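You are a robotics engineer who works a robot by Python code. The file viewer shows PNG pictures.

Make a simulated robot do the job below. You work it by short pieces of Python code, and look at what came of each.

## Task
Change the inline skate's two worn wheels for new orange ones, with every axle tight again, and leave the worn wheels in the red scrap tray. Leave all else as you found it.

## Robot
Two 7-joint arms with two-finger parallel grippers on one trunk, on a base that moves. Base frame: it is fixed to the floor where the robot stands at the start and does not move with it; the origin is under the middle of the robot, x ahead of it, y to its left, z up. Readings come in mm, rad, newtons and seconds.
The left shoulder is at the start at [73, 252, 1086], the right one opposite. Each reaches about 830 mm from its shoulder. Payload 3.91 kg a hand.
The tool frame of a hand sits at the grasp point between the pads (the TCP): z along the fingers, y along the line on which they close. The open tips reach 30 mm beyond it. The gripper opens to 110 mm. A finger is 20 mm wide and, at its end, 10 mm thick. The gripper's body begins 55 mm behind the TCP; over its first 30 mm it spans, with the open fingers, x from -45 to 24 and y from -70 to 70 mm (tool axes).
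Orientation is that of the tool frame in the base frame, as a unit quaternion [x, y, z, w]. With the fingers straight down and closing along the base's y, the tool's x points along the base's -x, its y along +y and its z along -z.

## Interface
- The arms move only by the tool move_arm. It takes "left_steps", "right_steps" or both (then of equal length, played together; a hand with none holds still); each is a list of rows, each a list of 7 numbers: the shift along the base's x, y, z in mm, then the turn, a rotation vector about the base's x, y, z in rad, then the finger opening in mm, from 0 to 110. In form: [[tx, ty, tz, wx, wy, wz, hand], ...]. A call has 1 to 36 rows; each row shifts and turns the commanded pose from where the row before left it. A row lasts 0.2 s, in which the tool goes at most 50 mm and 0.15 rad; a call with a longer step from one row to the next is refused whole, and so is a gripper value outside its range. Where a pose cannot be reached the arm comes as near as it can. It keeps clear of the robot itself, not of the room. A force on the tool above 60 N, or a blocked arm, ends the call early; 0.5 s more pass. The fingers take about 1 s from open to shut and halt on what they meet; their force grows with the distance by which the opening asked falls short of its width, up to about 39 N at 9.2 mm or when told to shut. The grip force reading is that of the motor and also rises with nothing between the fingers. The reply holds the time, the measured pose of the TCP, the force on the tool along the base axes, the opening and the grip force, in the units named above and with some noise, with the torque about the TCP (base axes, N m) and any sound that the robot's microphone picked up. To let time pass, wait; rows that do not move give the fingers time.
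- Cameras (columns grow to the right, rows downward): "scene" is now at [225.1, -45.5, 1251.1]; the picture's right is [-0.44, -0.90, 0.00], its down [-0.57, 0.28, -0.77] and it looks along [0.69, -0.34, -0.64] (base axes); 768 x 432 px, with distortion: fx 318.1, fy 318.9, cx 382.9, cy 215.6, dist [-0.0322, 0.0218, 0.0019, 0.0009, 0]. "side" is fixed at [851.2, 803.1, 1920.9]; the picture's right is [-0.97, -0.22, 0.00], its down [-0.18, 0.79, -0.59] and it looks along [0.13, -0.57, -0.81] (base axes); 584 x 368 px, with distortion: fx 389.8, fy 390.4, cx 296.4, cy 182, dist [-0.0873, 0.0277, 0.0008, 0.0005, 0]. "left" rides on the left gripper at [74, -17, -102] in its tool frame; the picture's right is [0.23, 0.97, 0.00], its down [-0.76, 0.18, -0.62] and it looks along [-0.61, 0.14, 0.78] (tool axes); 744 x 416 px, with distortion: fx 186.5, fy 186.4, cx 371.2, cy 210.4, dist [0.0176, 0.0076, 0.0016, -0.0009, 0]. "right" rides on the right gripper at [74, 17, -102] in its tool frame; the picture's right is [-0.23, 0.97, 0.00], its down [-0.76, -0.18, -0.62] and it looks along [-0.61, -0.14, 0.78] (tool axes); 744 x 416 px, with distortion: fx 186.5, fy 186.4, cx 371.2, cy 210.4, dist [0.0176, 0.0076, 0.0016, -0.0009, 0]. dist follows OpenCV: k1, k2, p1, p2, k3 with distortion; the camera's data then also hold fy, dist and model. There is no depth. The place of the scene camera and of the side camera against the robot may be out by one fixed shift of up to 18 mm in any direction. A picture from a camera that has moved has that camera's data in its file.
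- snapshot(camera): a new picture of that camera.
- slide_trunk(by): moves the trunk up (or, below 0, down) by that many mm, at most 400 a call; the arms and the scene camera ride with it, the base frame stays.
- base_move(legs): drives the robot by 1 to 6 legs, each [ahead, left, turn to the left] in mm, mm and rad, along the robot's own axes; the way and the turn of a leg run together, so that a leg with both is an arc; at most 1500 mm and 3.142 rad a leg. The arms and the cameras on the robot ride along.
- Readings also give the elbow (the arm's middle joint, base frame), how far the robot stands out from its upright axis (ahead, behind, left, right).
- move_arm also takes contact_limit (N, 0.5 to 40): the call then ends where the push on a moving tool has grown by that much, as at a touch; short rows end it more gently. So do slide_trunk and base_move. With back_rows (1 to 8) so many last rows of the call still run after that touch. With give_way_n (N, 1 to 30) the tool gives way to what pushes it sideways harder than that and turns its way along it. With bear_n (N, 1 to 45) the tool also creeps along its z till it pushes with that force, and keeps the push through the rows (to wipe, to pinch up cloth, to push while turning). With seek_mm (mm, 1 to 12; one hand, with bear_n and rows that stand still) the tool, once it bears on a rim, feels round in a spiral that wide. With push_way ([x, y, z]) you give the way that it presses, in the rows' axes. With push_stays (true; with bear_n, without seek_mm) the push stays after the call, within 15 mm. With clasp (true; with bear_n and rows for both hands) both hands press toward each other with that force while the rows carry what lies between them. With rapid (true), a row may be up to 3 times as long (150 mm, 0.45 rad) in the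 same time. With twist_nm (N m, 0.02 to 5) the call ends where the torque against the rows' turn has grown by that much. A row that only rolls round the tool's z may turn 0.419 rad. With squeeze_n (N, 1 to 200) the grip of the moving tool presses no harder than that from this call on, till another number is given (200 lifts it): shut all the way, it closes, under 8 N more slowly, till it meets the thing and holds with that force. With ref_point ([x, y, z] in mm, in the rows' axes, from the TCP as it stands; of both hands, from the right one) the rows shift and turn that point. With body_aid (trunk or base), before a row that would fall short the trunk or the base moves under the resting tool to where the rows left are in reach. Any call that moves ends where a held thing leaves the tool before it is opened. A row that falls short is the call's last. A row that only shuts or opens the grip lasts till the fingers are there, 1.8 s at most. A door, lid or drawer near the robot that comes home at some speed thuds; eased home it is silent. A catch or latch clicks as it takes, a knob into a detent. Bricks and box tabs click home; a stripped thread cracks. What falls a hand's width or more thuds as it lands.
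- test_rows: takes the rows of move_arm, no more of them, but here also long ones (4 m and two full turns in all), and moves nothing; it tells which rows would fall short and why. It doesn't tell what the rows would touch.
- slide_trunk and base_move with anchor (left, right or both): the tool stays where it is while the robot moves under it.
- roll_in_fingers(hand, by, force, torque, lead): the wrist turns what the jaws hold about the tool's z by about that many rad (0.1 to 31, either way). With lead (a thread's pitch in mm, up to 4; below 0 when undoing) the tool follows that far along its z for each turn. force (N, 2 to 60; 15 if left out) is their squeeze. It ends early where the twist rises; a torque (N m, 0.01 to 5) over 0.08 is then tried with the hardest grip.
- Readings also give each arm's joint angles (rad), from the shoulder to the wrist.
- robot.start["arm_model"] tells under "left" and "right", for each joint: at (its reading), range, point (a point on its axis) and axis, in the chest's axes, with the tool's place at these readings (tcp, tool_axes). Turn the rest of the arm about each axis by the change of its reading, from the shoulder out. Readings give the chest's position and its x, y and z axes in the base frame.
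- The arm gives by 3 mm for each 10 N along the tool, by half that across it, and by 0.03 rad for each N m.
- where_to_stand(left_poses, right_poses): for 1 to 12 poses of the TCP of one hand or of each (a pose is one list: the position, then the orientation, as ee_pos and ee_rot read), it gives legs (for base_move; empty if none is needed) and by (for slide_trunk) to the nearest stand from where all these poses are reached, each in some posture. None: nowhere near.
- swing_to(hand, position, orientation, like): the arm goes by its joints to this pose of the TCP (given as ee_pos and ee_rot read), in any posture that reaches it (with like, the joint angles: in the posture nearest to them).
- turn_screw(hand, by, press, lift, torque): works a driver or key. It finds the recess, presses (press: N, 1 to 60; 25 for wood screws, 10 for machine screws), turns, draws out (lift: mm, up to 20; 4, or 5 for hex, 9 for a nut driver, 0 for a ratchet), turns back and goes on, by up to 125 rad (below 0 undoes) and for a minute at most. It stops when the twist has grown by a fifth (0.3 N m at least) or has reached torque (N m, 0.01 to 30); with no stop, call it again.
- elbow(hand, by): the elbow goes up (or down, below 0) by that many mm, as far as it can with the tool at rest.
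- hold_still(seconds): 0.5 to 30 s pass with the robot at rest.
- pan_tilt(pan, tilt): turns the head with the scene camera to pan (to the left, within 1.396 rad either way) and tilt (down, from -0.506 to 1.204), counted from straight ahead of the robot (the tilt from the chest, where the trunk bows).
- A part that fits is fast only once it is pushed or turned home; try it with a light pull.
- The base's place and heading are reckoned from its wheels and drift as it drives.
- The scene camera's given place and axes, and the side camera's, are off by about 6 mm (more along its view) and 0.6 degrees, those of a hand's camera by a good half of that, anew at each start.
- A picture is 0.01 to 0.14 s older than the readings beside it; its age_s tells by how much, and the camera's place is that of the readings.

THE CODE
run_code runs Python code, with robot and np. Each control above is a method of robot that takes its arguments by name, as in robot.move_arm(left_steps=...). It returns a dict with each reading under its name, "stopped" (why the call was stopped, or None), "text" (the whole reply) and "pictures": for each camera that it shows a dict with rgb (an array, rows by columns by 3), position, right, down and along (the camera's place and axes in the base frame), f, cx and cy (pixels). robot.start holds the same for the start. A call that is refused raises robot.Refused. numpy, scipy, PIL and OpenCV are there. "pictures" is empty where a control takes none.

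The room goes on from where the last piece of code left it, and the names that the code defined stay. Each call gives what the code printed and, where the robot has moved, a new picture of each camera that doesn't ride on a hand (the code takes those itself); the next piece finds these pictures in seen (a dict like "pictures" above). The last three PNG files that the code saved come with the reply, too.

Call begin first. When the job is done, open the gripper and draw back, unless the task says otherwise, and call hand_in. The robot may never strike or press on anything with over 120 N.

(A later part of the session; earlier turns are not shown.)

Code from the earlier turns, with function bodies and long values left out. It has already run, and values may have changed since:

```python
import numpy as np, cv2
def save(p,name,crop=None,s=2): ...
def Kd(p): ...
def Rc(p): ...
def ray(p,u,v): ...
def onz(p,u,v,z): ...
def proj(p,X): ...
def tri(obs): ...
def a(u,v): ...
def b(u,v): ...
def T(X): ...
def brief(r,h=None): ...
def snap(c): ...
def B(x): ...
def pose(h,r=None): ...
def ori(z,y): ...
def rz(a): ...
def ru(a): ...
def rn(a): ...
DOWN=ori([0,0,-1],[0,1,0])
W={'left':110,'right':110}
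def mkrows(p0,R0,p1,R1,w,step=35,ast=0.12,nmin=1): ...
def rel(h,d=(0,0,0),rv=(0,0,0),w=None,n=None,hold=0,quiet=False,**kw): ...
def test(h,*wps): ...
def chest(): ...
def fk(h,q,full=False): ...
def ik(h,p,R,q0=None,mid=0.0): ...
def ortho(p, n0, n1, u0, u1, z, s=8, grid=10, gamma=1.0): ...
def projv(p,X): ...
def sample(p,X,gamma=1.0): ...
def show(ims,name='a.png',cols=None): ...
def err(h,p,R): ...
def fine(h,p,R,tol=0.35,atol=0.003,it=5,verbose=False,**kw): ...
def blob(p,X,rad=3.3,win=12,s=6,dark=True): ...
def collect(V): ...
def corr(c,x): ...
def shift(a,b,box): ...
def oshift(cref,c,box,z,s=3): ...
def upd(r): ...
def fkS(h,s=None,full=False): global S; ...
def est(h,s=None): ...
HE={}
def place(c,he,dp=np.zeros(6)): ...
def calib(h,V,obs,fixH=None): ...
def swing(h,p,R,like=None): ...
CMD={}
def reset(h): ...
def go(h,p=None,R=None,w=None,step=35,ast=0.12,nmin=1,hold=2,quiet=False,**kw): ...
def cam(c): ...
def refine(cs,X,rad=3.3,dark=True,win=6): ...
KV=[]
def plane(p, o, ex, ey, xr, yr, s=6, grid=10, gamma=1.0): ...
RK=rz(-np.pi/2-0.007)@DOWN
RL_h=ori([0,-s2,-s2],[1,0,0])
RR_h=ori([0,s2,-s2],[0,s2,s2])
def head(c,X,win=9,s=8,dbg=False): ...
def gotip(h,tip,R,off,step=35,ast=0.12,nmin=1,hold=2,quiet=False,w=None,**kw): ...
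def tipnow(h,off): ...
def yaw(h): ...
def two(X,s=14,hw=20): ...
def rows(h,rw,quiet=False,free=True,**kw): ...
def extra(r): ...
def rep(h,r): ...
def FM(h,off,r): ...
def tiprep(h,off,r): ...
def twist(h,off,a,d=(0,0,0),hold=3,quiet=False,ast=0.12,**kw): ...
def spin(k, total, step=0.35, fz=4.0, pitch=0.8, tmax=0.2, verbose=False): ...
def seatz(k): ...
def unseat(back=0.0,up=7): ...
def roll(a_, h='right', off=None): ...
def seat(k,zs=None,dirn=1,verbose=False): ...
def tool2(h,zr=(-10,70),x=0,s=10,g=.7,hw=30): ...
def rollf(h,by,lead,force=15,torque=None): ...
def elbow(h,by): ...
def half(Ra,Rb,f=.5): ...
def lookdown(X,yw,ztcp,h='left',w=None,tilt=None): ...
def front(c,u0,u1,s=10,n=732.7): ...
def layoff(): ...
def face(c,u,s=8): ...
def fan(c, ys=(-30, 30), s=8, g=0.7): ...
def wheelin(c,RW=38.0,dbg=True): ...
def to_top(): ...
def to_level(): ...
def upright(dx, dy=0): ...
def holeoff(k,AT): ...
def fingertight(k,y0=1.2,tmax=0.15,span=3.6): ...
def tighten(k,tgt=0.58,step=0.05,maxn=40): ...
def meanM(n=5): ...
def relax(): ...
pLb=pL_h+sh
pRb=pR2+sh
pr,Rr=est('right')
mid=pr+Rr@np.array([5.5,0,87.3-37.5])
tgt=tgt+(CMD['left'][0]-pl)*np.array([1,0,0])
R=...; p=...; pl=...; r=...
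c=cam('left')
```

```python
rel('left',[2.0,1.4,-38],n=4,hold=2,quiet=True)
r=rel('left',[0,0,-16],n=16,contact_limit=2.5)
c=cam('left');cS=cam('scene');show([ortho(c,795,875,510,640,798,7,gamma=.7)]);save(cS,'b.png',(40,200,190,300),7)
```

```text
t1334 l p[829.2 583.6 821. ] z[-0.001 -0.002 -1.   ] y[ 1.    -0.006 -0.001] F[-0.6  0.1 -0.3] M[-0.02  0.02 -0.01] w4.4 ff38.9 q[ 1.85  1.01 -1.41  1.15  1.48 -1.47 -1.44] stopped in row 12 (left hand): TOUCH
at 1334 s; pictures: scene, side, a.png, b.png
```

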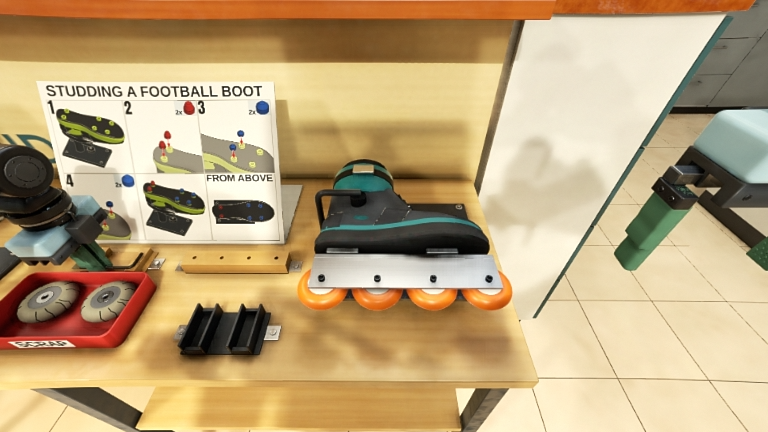

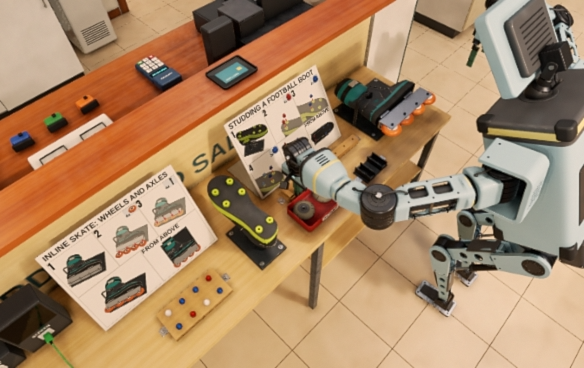

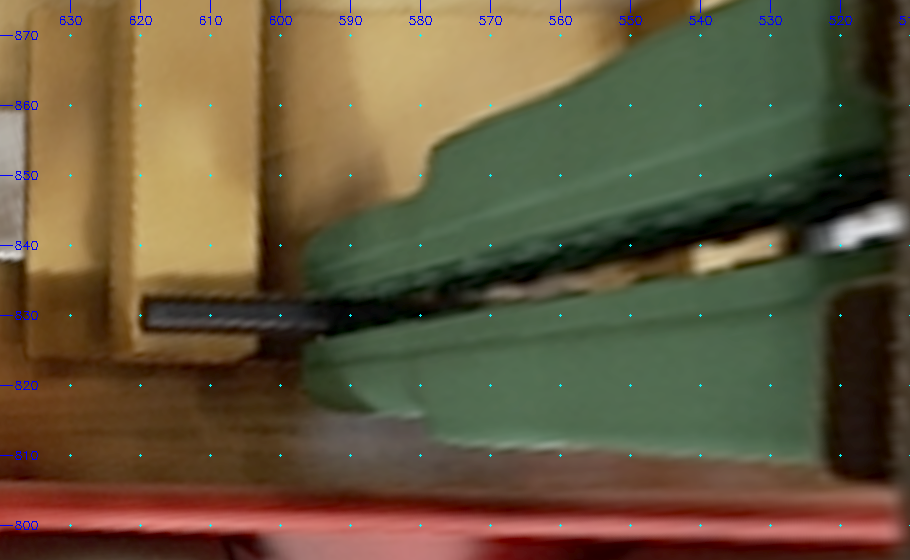

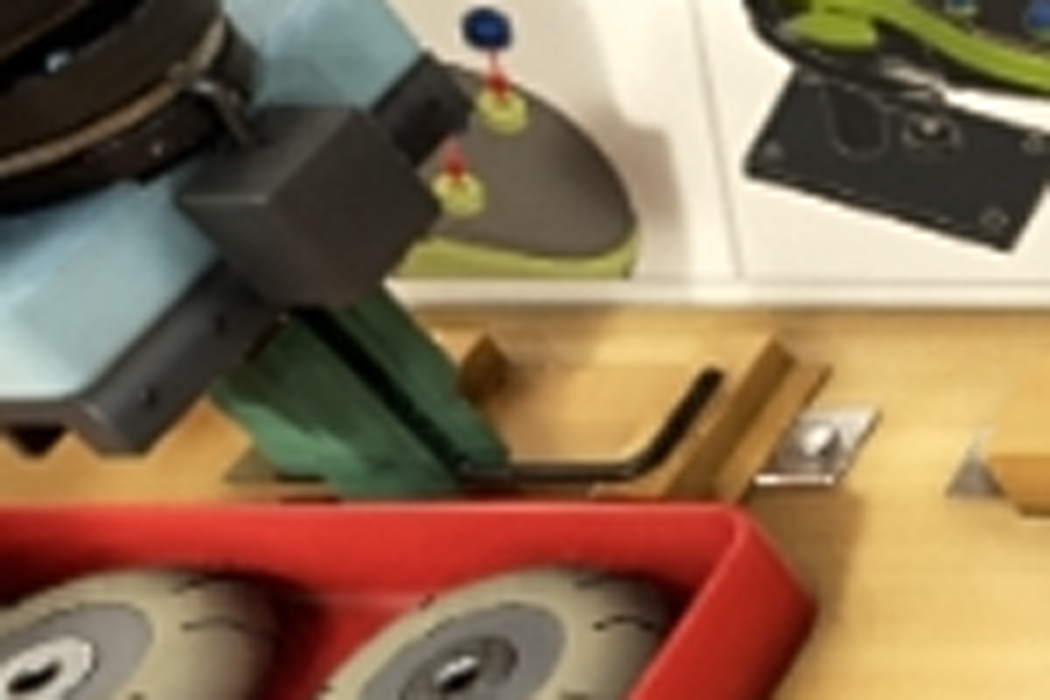

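```python
rows('left',[[0,0,0,0,0,0,w] for w in(8,11,13,13,13)]);W['left']=13
rel('left',[0,0,50],n=10,contact_limit=4)
go('left',[835,570,890],rz(-0.8)@DOWN,w=110,quiet=True);go('left',[835,560,895],DOWN,hold=4,quiet=True)
c=cam('left');im1=ortho(c,795,875,510,640,798,7,gamma=.7)
go('left',[770,560,950],DOWN,hold=4,quiet=True);c=cam('left');im2=ortho(c,670,830,460,700,805,3.8,grid=0,gamma=.7)
show([im1,im2])
go('left',[720,300,985],DOWN,quiet=True);go('left',[680,60,960],ru(-0.4)@DOWN,quiet=True);go('left',[690,45,905],ru(-0.7)@DOWN,hold=4)
c=cam('left');show([plane(c,[745,0,0],[0,-1,0],[0,0,-1],(-215,125),(-900,-815),5.5,grid=0,gamma=.7)],'b.png')
```

```text
t1336 l p[829.2 583.6 821. ] z[-0.001 -0.002 -1.   ] y[ 1.    -0.006 -0.001] F[ 0.5  0.5 -0.2] M[0.03 0.02 0.02] w13.3 ff0.1 q[ 1.85  1.01 -1.41  1.15  1.48 -1.47 -1.44] 
t1338 l p[829.6 583.9 870.7] z[-0.    -0.001 -1.   ] y[ 1.    -0.005 -0.   ] F[-0.1  0.2 -1. ] M[-0.01  0.02  0.03] w13.3 ff0.1 q[ 1.93  1.03 -1.38  1.18  1.47 -1.57 -1.43] 
t1350 l p[689.2  44.2 903.7] z[ 0.646  0.001 -0.764] y[0.    1.    0.001] F[-0.3 -0.9 -0.3] M[-0.01  0.06  0.  ] w109.7 ff0.0 q[ 2.12  0.11 -1.71  2.08  0.87 -1.73  1.96]
at 1350 s; pictures: scene, side, a.png, b.png
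```

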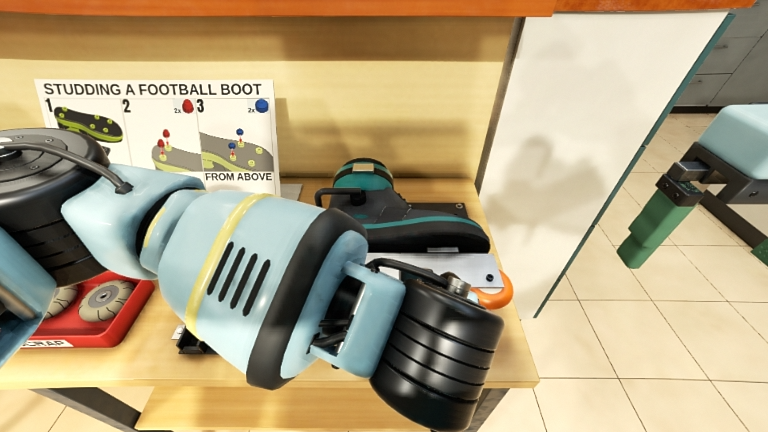

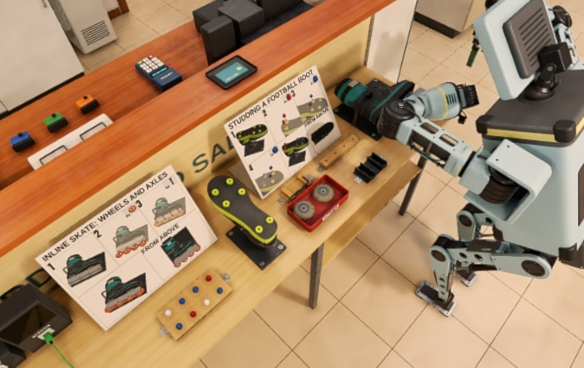

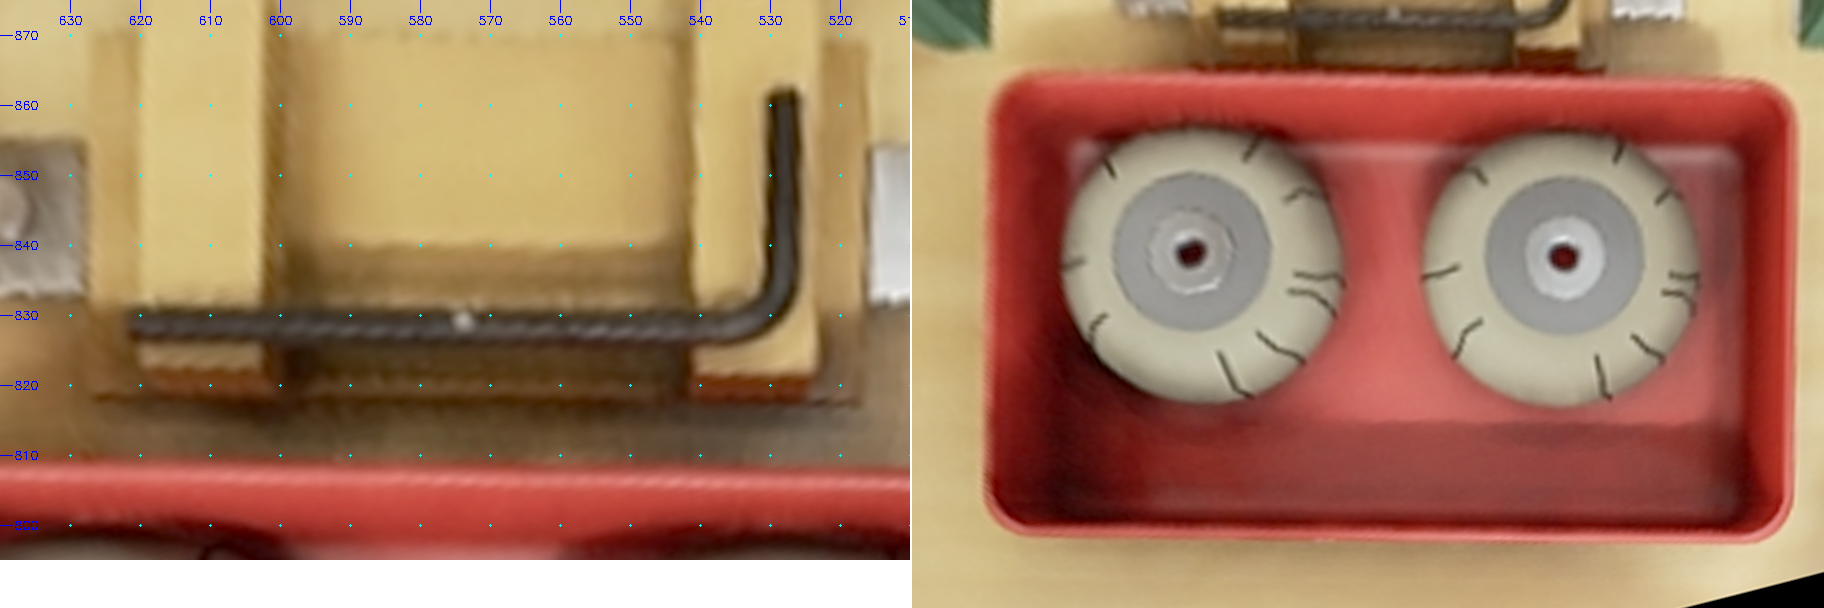

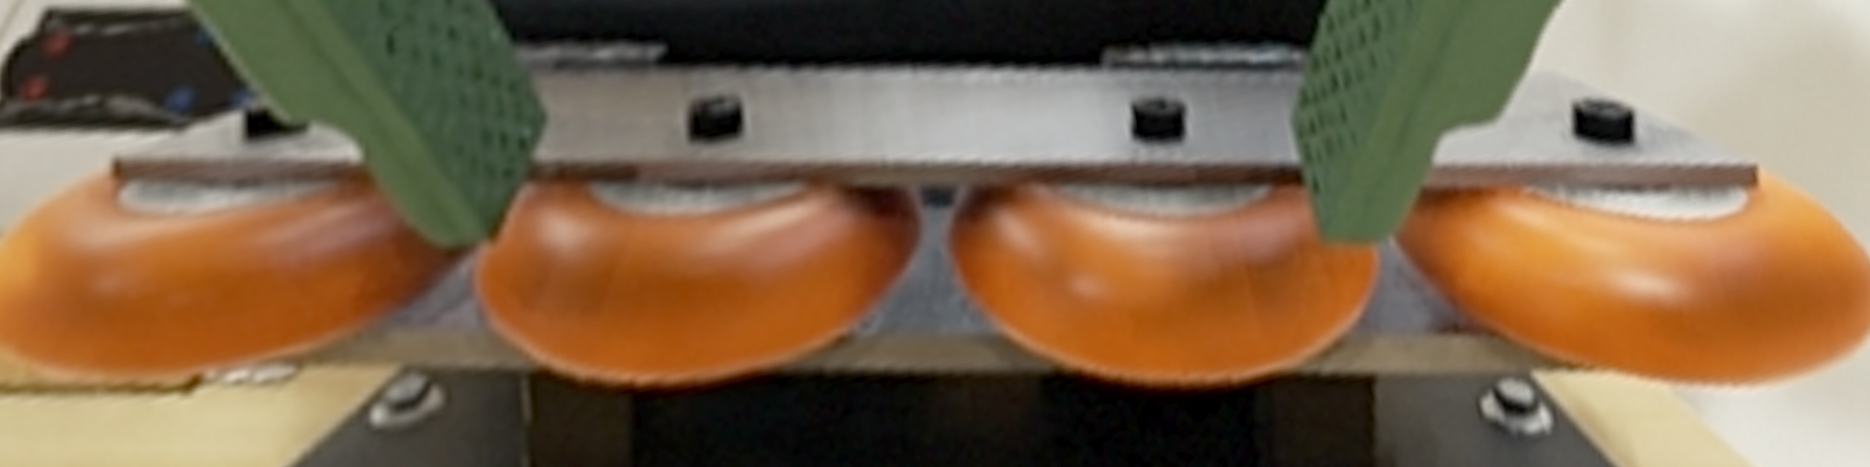

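```python
go('left',[670,100,980],ru(-0.3)@DOWN,quiet=True);go('left',[660,400,1040],DOWN)
r=upd(robot.base_move(legs=[[-150,0,0]]));print(extra(r),r['left_width'],r['right_width'])
cS=cam('scene');save(cS,'a.png',(20,60,560,320),3.4)
```

```text
t1354 l p[ 659.2  399.8 1040.8] z[ 0.003 -0.001 -1.   ] y[ 0.002  1.    -0.001] F[-0.2 -0.4  0.5] M[-0.03 -0.02  0.  ] w109.7 ff0.1 q[ 2.22  1.17 -1.21  2.11  1.85 -1.93  1.  ] 
 109.7 109.9
at 1355 s; pictures: scene, side, a.png
```

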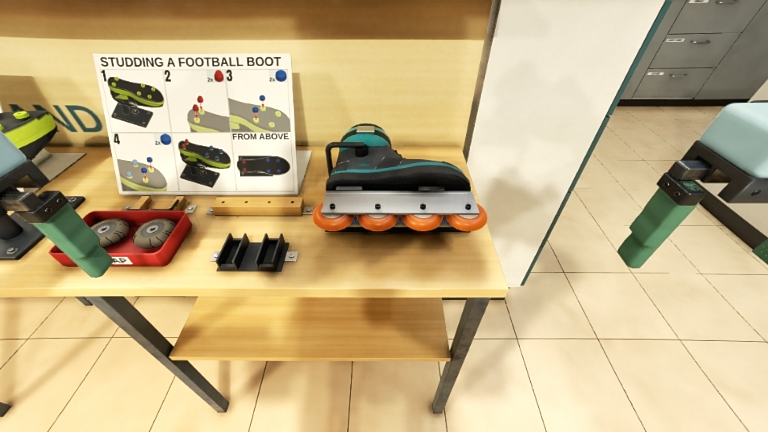

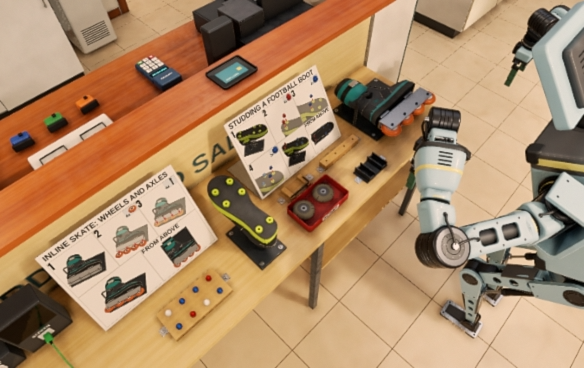

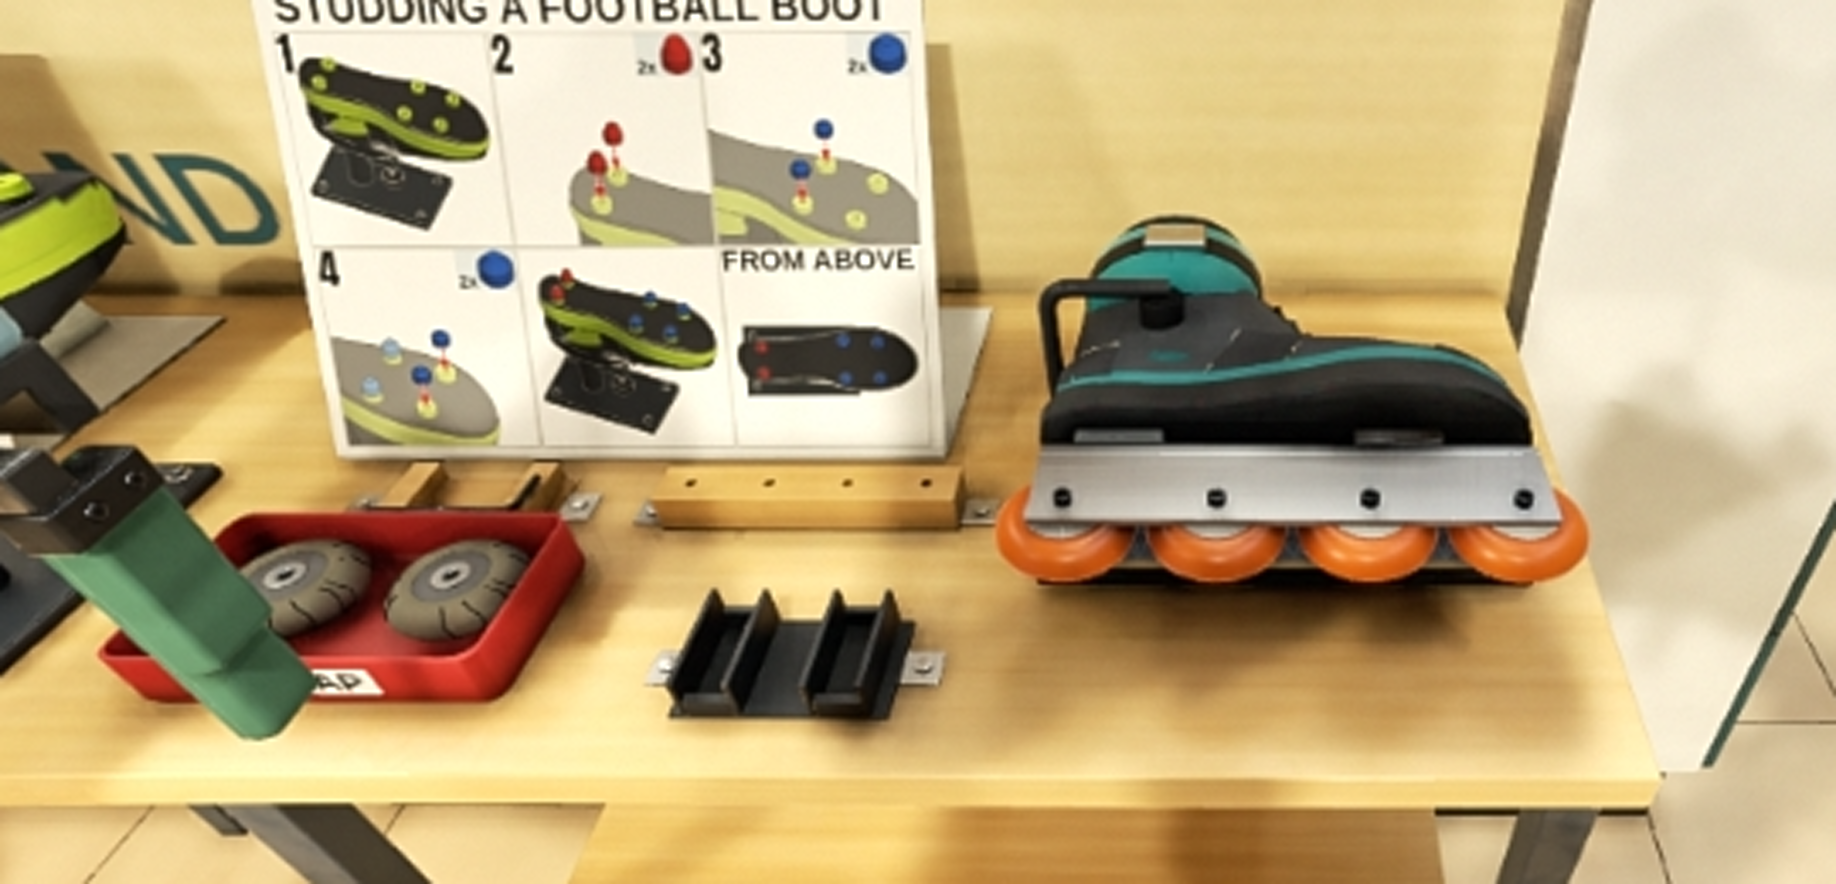

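Request:
hand_in()

```text
Handed in.
```

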